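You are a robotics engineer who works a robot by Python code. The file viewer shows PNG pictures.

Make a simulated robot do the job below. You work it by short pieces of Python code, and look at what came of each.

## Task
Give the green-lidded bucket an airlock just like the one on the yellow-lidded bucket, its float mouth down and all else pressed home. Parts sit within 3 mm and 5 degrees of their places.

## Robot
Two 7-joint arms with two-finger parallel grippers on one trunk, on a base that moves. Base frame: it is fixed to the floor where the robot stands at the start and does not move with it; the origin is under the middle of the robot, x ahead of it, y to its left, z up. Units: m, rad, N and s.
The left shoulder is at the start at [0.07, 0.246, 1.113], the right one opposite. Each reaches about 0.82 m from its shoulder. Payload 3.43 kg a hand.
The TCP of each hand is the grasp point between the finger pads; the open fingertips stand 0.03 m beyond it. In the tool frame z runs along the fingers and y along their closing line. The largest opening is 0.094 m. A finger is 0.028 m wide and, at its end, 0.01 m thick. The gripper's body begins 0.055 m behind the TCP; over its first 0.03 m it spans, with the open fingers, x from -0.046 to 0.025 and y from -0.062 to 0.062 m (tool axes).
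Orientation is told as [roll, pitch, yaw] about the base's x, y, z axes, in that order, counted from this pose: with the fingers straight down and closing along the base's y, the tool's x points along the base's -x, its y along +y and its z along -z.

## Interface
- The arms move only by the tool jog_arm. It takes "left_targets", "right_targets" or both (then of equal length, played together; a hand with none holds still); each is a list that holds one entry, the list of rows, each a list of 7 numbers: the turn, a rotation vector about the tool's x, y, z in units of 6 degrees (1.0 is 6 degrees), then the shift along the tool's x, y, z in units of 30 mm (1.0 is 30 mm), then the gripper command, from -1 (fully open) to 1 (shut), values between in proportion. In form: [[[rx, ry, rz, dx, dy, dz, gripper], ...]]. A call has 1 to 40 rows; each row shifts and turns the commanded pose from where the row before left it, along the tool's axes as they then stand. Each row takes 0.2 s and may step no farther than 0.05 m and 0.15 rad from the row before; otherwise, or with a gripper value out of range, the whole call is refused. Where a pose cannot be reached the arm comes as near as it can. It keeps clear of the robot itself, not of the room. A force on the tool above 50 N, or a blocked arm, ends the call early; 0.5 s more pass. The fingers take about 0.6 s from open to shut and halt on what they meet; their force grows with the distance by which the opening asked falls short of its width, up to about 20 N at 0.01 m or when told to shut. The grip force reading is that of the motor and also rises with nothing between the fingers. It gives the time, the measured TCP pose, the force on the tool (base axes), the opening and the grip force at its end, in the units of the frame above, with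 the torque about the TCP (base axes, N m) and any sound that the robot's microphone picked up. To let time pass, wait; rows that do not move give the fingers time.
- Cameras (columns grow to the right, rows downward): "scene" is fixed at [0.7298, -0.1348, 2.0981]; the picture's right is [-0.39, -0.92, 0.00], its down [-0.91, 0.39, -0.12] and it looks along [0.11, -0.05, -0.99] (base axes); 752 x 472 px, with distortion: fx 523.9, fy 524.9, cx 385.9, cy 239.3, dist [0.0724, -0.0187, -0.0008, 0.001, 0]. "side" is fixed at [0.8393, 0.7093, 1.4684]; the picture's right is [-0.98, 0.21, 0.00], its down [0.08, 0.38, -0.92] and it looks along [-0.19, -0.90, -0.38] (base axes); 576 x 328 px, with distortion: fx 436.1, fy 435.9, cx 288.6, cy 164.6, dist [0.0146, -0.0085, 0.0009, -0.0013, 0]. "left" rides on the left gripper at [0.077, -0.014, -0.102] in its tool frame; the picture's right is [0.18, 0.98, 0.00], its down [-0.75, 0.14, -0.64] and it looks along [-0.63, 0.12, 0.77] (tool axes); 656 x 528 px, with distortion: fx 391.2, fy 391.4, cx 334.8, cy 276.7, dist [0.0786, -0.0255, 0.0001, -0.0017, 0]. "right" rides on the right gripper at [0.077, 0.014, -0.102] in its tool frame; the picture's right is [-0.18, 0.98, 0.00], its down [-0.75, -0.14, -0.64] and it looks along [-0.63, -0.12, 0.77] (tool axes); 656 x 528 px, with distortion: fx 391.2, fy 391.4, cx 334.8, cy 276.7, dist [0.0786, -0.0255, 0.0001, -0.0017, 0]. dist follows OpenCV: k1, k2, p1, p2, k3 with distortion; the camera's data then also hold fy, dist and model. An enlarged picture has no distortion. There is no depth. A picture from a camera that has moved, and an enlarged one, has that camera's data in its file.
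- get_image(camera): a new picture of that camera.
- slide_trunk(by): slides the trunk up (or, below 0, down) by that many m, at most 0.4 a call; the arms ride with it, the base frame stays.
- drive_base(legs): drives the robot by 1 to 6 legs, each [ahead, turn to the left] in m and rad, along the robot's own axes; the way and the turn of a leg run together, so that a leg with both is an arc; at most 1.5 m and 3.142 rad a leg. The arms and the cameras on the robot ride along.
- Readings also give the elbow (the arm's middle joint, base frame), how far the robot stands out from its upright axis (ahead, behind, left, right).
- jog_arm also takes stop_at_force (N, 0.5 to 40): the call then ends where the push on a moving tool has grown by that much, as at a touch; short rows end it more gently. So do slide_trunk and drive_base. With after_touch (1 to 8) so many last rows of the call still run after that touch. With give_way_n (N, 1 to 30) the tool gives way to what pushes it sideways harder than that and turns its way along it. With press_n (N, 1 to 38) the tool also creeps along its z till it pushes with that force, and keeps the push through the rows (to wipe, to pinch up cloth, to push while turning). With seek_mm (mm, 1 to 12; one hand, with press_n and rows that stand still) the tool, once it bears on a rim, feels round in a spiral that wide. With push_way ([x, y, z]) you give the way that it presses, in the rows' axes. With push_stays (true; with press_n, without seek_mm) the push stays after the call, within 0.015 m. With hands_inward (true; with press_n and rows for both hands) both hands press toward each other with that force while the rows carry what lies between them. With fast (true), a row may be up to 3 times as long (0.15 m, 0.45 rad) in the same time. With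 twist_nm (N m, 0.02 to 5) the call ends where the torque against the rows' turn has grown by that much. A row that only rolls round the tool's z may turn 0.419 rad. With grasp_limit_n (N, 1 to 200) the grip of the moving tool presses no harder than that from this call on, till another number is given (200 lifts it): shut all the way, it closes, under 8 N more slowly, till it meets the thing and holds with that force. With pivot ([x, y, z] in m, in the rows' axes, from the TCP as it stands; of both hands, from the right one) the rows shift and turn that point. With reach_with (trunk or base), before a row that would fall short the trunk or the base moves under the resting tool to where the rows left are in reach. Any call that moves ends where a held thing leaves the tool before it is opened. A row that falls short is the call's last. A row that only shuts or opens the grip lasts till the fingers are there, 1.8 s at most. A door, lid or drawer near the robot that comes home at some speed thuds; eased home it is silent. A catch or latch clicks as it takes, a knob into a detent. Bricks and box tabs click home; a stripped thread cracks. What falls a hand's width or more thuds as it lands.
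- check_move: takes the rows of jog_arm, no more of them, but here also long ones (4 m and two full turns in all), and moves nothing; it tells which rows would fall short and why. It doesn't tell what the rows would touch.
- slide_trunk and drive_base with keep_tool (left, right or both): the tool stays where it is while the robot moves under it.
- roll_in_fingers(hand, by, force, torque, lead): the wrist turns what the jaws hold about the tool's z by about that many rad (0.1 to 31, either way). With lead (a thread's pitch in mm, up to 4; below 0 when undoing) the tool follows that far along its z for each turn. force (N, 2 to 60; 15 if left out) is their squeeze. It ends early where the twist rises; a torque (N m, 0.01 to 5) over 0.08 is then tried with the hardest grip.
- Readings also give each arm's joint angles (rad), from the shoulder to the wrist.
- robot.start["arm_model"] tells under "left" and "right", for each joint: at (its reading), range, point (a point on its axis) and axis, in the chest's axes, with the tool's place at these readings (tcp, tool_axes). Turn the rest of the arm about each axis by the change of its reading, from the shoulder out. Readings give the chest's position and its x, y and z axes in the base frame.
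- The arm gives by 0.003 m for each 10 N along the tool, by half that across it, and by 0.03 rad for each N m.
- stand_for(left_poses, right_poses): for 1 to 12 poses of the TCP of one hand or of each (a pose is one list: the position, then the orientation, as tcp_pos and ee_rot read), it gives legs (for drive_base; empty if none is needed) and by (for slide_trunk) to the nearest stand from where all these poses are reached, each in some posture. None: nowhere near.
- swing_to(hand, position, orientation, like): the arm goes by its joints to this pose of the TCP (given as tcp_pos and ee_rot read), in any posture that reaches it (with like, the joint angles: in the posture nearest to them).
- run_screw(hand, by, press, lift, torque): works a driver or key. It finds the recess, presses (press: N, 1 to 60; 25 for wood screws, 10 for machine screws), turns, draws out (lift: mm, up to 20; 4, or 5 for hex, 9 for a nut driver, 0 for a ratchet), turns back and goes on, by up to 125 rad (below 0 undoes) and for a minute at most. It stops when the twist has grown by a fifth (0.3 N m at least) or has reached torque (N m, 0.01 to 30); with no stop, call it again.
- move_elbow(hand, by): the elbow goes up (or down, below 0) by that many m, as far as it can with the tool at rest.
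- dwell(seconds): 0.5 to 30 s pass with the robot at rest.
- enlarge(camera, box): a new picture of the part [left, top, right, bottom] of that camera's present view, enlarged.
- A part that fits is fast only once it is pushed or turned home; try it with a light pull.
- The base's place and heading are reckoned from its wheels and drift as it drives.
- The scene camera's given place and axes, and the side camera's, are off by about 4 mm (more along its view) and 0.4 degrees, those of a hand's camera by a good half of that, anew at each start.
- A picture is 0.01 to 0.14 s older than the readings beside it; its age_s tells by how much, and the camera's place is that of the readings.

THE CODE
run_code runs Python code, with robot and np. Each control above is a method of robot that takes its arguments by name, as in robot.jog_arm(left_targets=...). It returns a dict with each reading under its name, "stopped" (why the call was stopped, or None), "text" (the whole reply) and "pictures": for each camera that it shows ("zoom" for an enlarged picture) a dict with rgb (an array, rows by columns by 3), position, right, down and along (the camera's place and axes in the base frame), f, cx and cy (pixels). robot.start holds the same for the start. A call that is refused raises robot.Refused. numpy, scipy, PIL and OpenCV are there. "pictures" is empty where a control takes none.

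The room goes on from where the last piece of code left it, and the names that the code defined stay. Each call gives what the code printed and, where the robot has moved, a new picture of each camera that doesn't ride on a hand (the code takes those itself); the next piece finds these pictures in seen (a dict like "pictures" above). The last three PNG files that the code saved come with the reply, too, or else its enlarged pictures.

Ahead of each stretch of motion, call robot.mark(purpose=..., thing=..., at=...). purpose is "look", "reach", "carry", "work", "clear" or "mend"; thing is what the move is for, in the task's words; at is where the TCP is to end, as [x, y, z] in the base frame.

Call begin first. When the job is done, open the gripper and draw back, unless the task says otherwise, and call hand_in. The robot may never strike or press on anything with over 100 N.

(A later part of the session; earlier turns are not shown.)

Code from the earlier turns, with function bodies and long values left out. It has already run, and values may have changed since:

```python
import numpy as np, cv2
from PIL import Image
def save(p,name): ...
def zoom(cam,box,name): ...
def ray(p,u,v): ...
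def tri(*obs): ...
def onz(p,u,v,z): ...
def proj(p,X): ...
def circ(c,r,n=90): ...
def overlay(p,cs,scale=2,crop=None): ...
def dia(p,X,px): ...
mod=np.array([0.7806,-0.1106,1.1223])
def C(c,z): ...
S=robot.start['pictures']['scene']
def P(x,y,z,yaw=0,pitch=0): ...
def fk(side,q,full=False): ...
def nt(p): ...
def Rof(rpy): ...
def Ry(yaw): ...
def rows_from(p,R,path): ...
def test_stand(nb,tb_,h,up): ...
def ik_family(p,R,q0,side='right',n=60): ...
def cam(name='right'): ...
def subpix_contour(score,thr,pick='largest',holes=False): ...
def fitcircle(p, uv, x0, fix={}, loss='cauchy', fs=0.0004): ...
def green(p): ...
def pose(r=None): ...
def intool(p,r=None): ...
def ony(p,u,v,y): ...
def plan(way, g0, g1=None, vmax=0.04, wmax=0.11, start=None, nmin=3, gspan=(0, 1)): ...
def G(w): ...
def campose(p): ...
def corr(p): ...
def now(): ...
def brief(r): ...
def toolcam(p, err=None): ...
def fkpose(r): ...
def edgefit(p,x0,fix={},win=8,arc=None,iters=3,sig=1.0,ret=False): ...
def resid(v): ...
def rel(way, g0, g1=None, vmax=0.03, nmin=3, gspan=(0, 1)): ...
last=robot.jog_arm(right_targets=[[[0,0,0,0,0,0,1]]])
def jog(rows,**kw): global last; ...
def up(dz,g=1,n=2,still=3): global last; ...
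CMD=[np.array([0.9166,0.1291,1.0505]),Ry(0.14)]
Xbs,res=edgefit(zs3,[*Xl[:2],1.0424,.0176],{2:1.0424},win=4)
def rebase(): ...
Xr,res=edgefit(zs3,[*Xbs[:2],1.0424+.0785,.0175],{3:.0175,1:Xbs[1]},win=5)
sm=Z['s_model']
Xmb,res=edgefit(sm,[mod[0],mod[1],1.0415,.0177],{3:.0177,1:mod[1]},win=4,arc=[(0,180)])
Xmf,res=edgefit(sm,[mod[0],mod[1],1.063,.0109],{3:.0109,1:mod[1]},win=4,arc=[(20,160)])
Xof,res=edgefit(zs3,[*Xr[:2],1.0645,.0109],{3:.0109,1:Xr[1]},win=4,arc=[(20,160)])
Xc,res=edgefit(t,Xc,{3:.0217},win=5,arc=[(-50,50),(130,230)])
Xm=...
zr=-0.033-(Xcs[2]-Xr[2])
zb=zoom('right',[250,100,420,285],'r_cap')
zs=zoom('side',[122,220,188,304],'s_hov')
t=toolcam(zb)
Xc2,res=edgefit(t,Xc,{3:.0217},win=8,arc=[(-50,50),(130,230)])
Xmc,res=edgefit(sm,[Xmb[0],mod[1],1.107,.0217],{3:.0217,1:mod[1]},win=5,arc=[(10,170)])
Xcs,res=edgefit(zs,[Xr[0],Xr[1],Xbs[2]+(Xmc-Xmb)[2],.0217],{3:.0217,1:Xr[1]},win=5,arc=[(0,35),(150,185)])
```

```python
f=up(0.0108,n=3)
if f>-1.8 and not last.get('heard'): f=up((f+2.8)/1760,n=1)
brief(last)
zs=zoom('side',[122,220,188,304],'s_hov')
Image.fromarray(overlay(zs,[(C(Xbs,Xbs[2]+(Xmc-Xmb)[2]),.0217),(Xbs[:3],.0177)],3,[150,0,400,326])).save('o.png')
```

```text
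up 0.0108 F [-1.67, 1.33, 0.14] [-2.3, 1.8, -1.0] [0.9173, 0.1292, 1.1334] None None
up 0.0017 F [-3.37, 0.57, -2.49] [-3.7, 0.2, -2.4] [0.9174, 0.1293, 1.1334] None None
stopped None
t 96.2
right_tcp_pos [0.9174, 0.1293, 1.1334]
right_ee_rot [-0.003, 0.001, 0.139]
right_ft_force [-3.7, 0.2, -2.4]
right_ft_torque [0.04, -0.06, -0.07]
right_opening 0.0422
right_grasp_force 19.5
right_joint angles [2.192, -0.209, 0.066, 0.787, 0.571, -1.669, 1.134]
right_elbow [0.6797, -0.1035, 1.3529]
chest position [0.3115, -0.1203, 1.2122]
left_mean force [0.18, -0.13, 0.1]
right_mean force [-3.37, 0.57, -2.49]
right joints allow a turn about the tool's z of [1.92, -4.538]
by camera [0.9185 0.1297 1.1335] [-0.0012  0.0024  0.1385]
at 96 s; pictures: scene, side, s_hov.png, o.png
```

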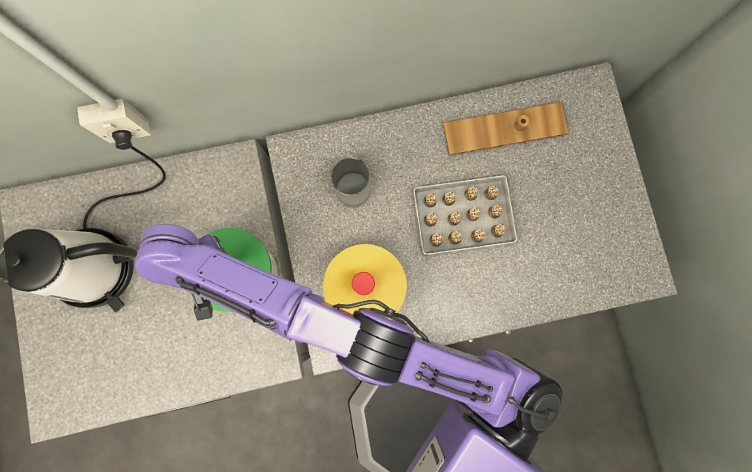

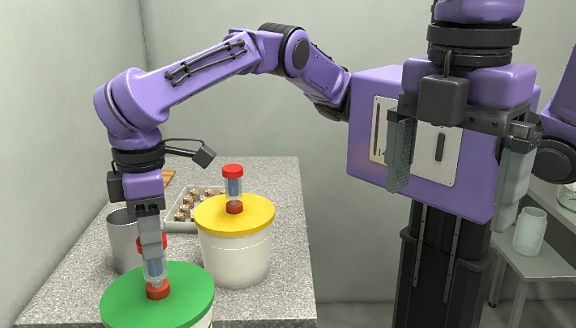

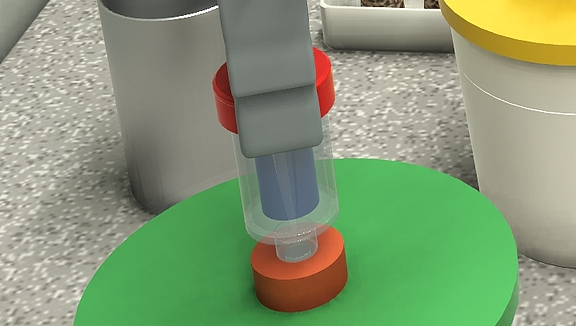

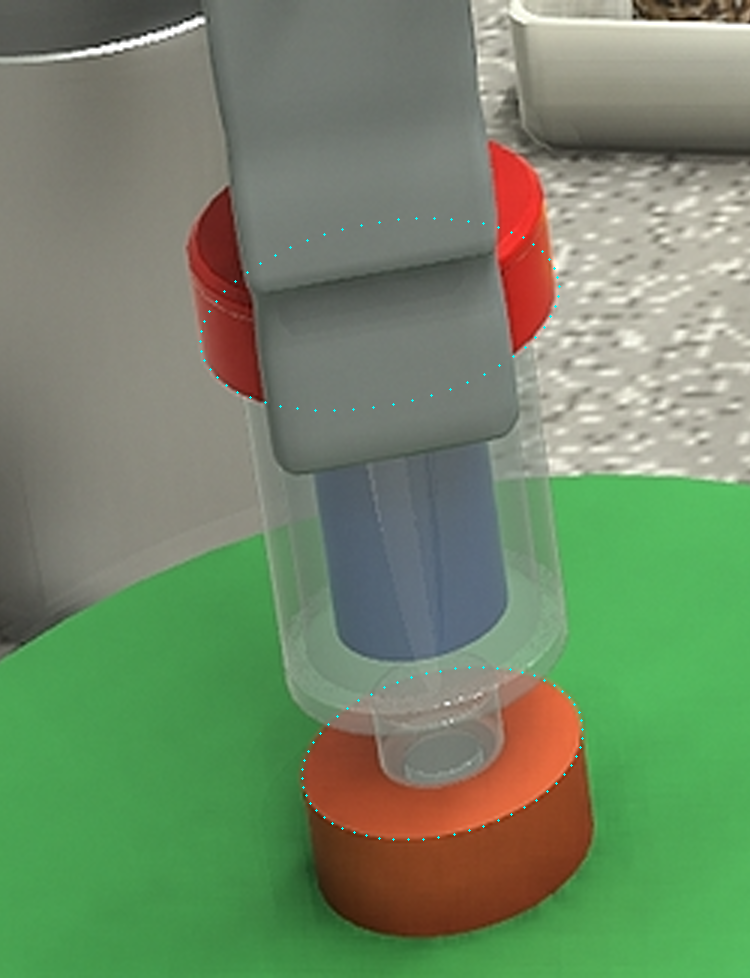

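```python
robot.mark(purpose='clear',thing='cap',at=[0.82,0.04,1.26])
jog([[0,0,0,0,0,0,G(0.075)]])
rebase();T=CMD[0]
rows,Q=plan([(T[0],T[1],1.16,0.14),(T[0]-.003,T[1]-.003,1.19,0.14),(0.82,0.04,1.26,0.14)],G(0.075),-1,start=tuple(CMD))
c=robot.check_move(right_targets=[rows])['text'];print(c)
if c.startswith('every'): jog(rows)
za=zoom('side',[122,220,188,304],'s_mine');zm=zoom('side',[205,158,262,222],'s_model2')
Xb_,res=edgefit(za,Xbs,{3:.0177,1:Xbs[1]},win=4,arc=[(0,180)]);print('bung top',Xb_,res)
Xf_,res=edgefit(za,Xof,{3:.0109,1:Xbs[1]},win=4,arc=[(20,160)]);print('float foot',Xf_-Xb_,res)
Xc_,res=edgefit(za,Xcs,{3:.0217,1:Xbs[1]},win=4,arc=[(10,170)]);print('cap foot',Xc_-Xb_,res)
Xb_m,res=edgefit(zm,Xmb,{3:.0177,1:mod[1]},win=4,arc=[(0,180)]);print('model bung top',Xb_m,res)
print('model float',edgefit(zm,Xmf,{3:.0109,1:mod[1]},win=4,arc=[(20,160)])[0]-Xb_m,'cap',edgefit(zm,Xmc,{3:.0217,1:mod[1]},win=4,arc=[(10,170)])[0]-Xb_m)
print('bung foot mine/model',edgefit(za,Xb_-[0,0,.016,0],{3:.0177,1:Xbs[1]},win=4,arc=[(20,160)])[0]-Xb_,edgefit(zm,Xb_m-[0,0,.016,0],{3:.0177,1:mod[1]},win=4,arc=[(20,160)])[0]-Xb_m)
Image.fromarray(cv2.resize(np.hstack([np.asarray(za['rgb'])[:,180:400],np.asarray(zm['rgb'])[:,180:400]]),None,fx=3,fy=3,interpolation=cv2.INTER_CUBIC)).save('o.png')
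S2=cam('scene');Image.fromarray(np.clip(np.abs(np.asarray(S2['rgb']).astype(int)-np.asarray(S['rgb']).astype(int))*3,0,255).astype(np.uint8)).save('diff.png')
save(cam(),'h.png')
```

```text
stopped None
t 97.0
right_tcp_pos [0.9179, 0.1298, 1.1339]
right_ee_rot [-0.003, 0.001, 0.138]
right_ft_force [-0.3, -0.7, -0.6]
right_ft_torque [0.02, -0.03, -0.01]
right_opening 0.075
right_grasp_force 0.1
right_joint angles [2.19, -0.209, 0.066, 0.782, 0.572, -1.676, 1.138]
right_elbow [0.6797, -0.1035, 1.3529]
chest position [0.3118, -0.1204, 1.2123]
left_mean force [-0.08, -0.12, 0.26]
right_mean force [-1.11, 0.02, -0.84]
right joints allow a turn about the tool's z of [1.92, -4.538]
by camera [0.9183 0.1293 1.1339] [-0.0033  0.0025  0.137 ]
cmd [0.9158 0.1291 1.1515] [0.   0.   0.14]
rebased [0.9181 0.1295 1.1339] [-0.0031  0.0018  0.1375]
every row is in reach
stopped None
t 99.3
right_tcp_pos [0.8201, 0.0406, 1.259]
right_ee_rot [-0.001, 0.003, 0.138]
right_ft_force [-1.0, -1.3, -0.3]
right_ft_torque [0.01, 0.04, 0.01]
right_opening 0.0921
right_grasp_force 0.1
right_joint angles [2.834, -0.145, 0.154, 1.414, 0.6, -1.682, 1.117]
right_elbow [0.5775, -0.1886, 1.4767]
chest position [0.3131, -0.1191, 1.2126]
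right joints allow a turn about the tool's z of [1.047, -5.585]
by camera [0.821  0.0393 1.2606] [-0.0016  0.002   0.1382]
cmd [0.82 0.04 1.26] [0.   0.   0.14]
bung top [0.921  0.1329 1.0425 0.0177] 1.7387513311199754e-05
float foot [-0.0001  0.      0.0224 -0.0068] 8.154259195787897e-06
cap foot [-0.0003  0.      0.0676  0.004 ] 0.00012438788768721204
model bung top [ 0.781  -0.1106  1.0406  0.0177] 3.073120877953098e-05
model float [-0.0001  0.      0.0221 -0.0068] cap [-0.0002  0.      0.0678  0.004 ]
bung foot mine/model [ 0.      0.     -0.0157  0.    ] [-0.      0.     -0.0158  0.    ]
at 99 s; pictures: scene, side, o.png, diff.png, h.png
```

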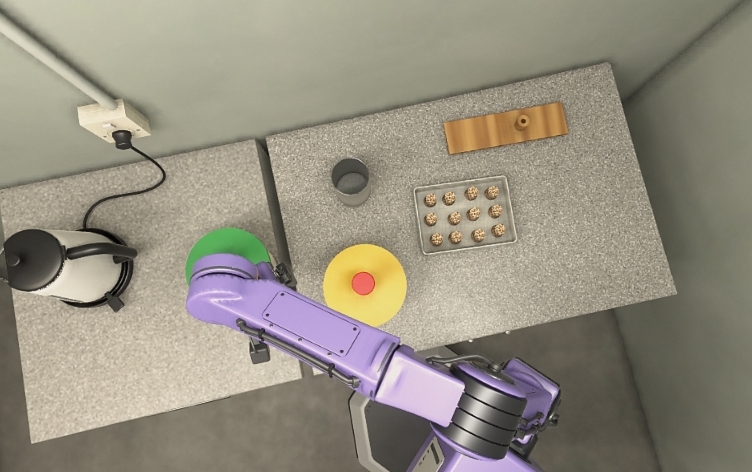

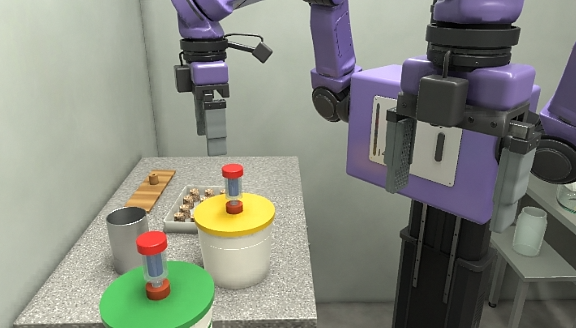

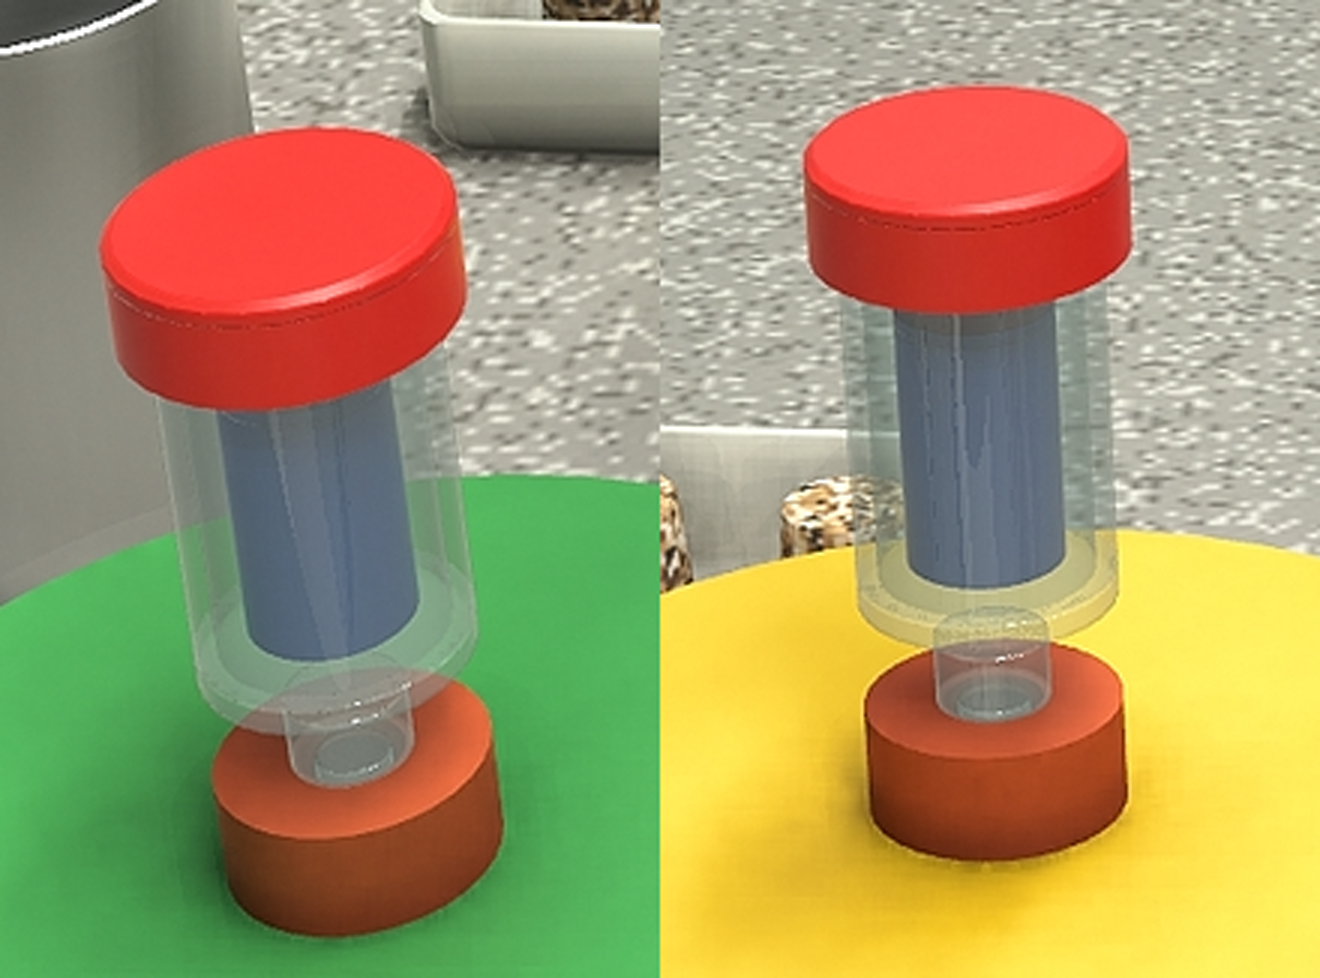

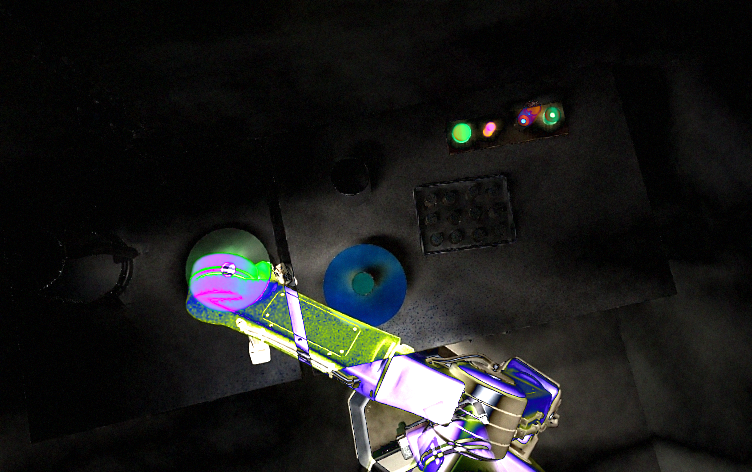

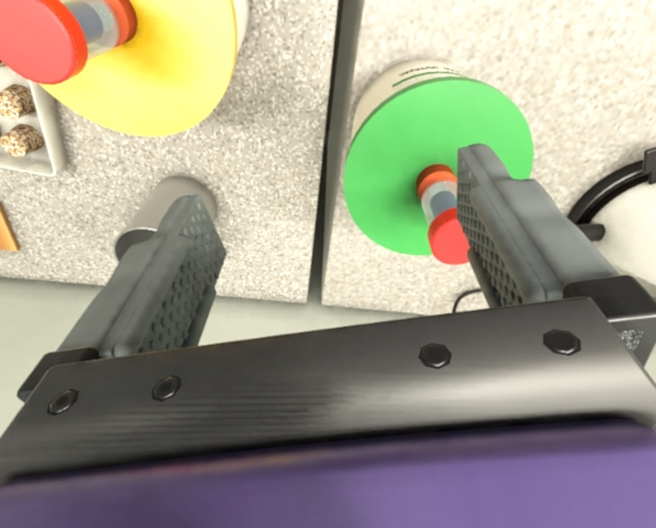

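Request:
hand_in()

```text
Handed in.
```

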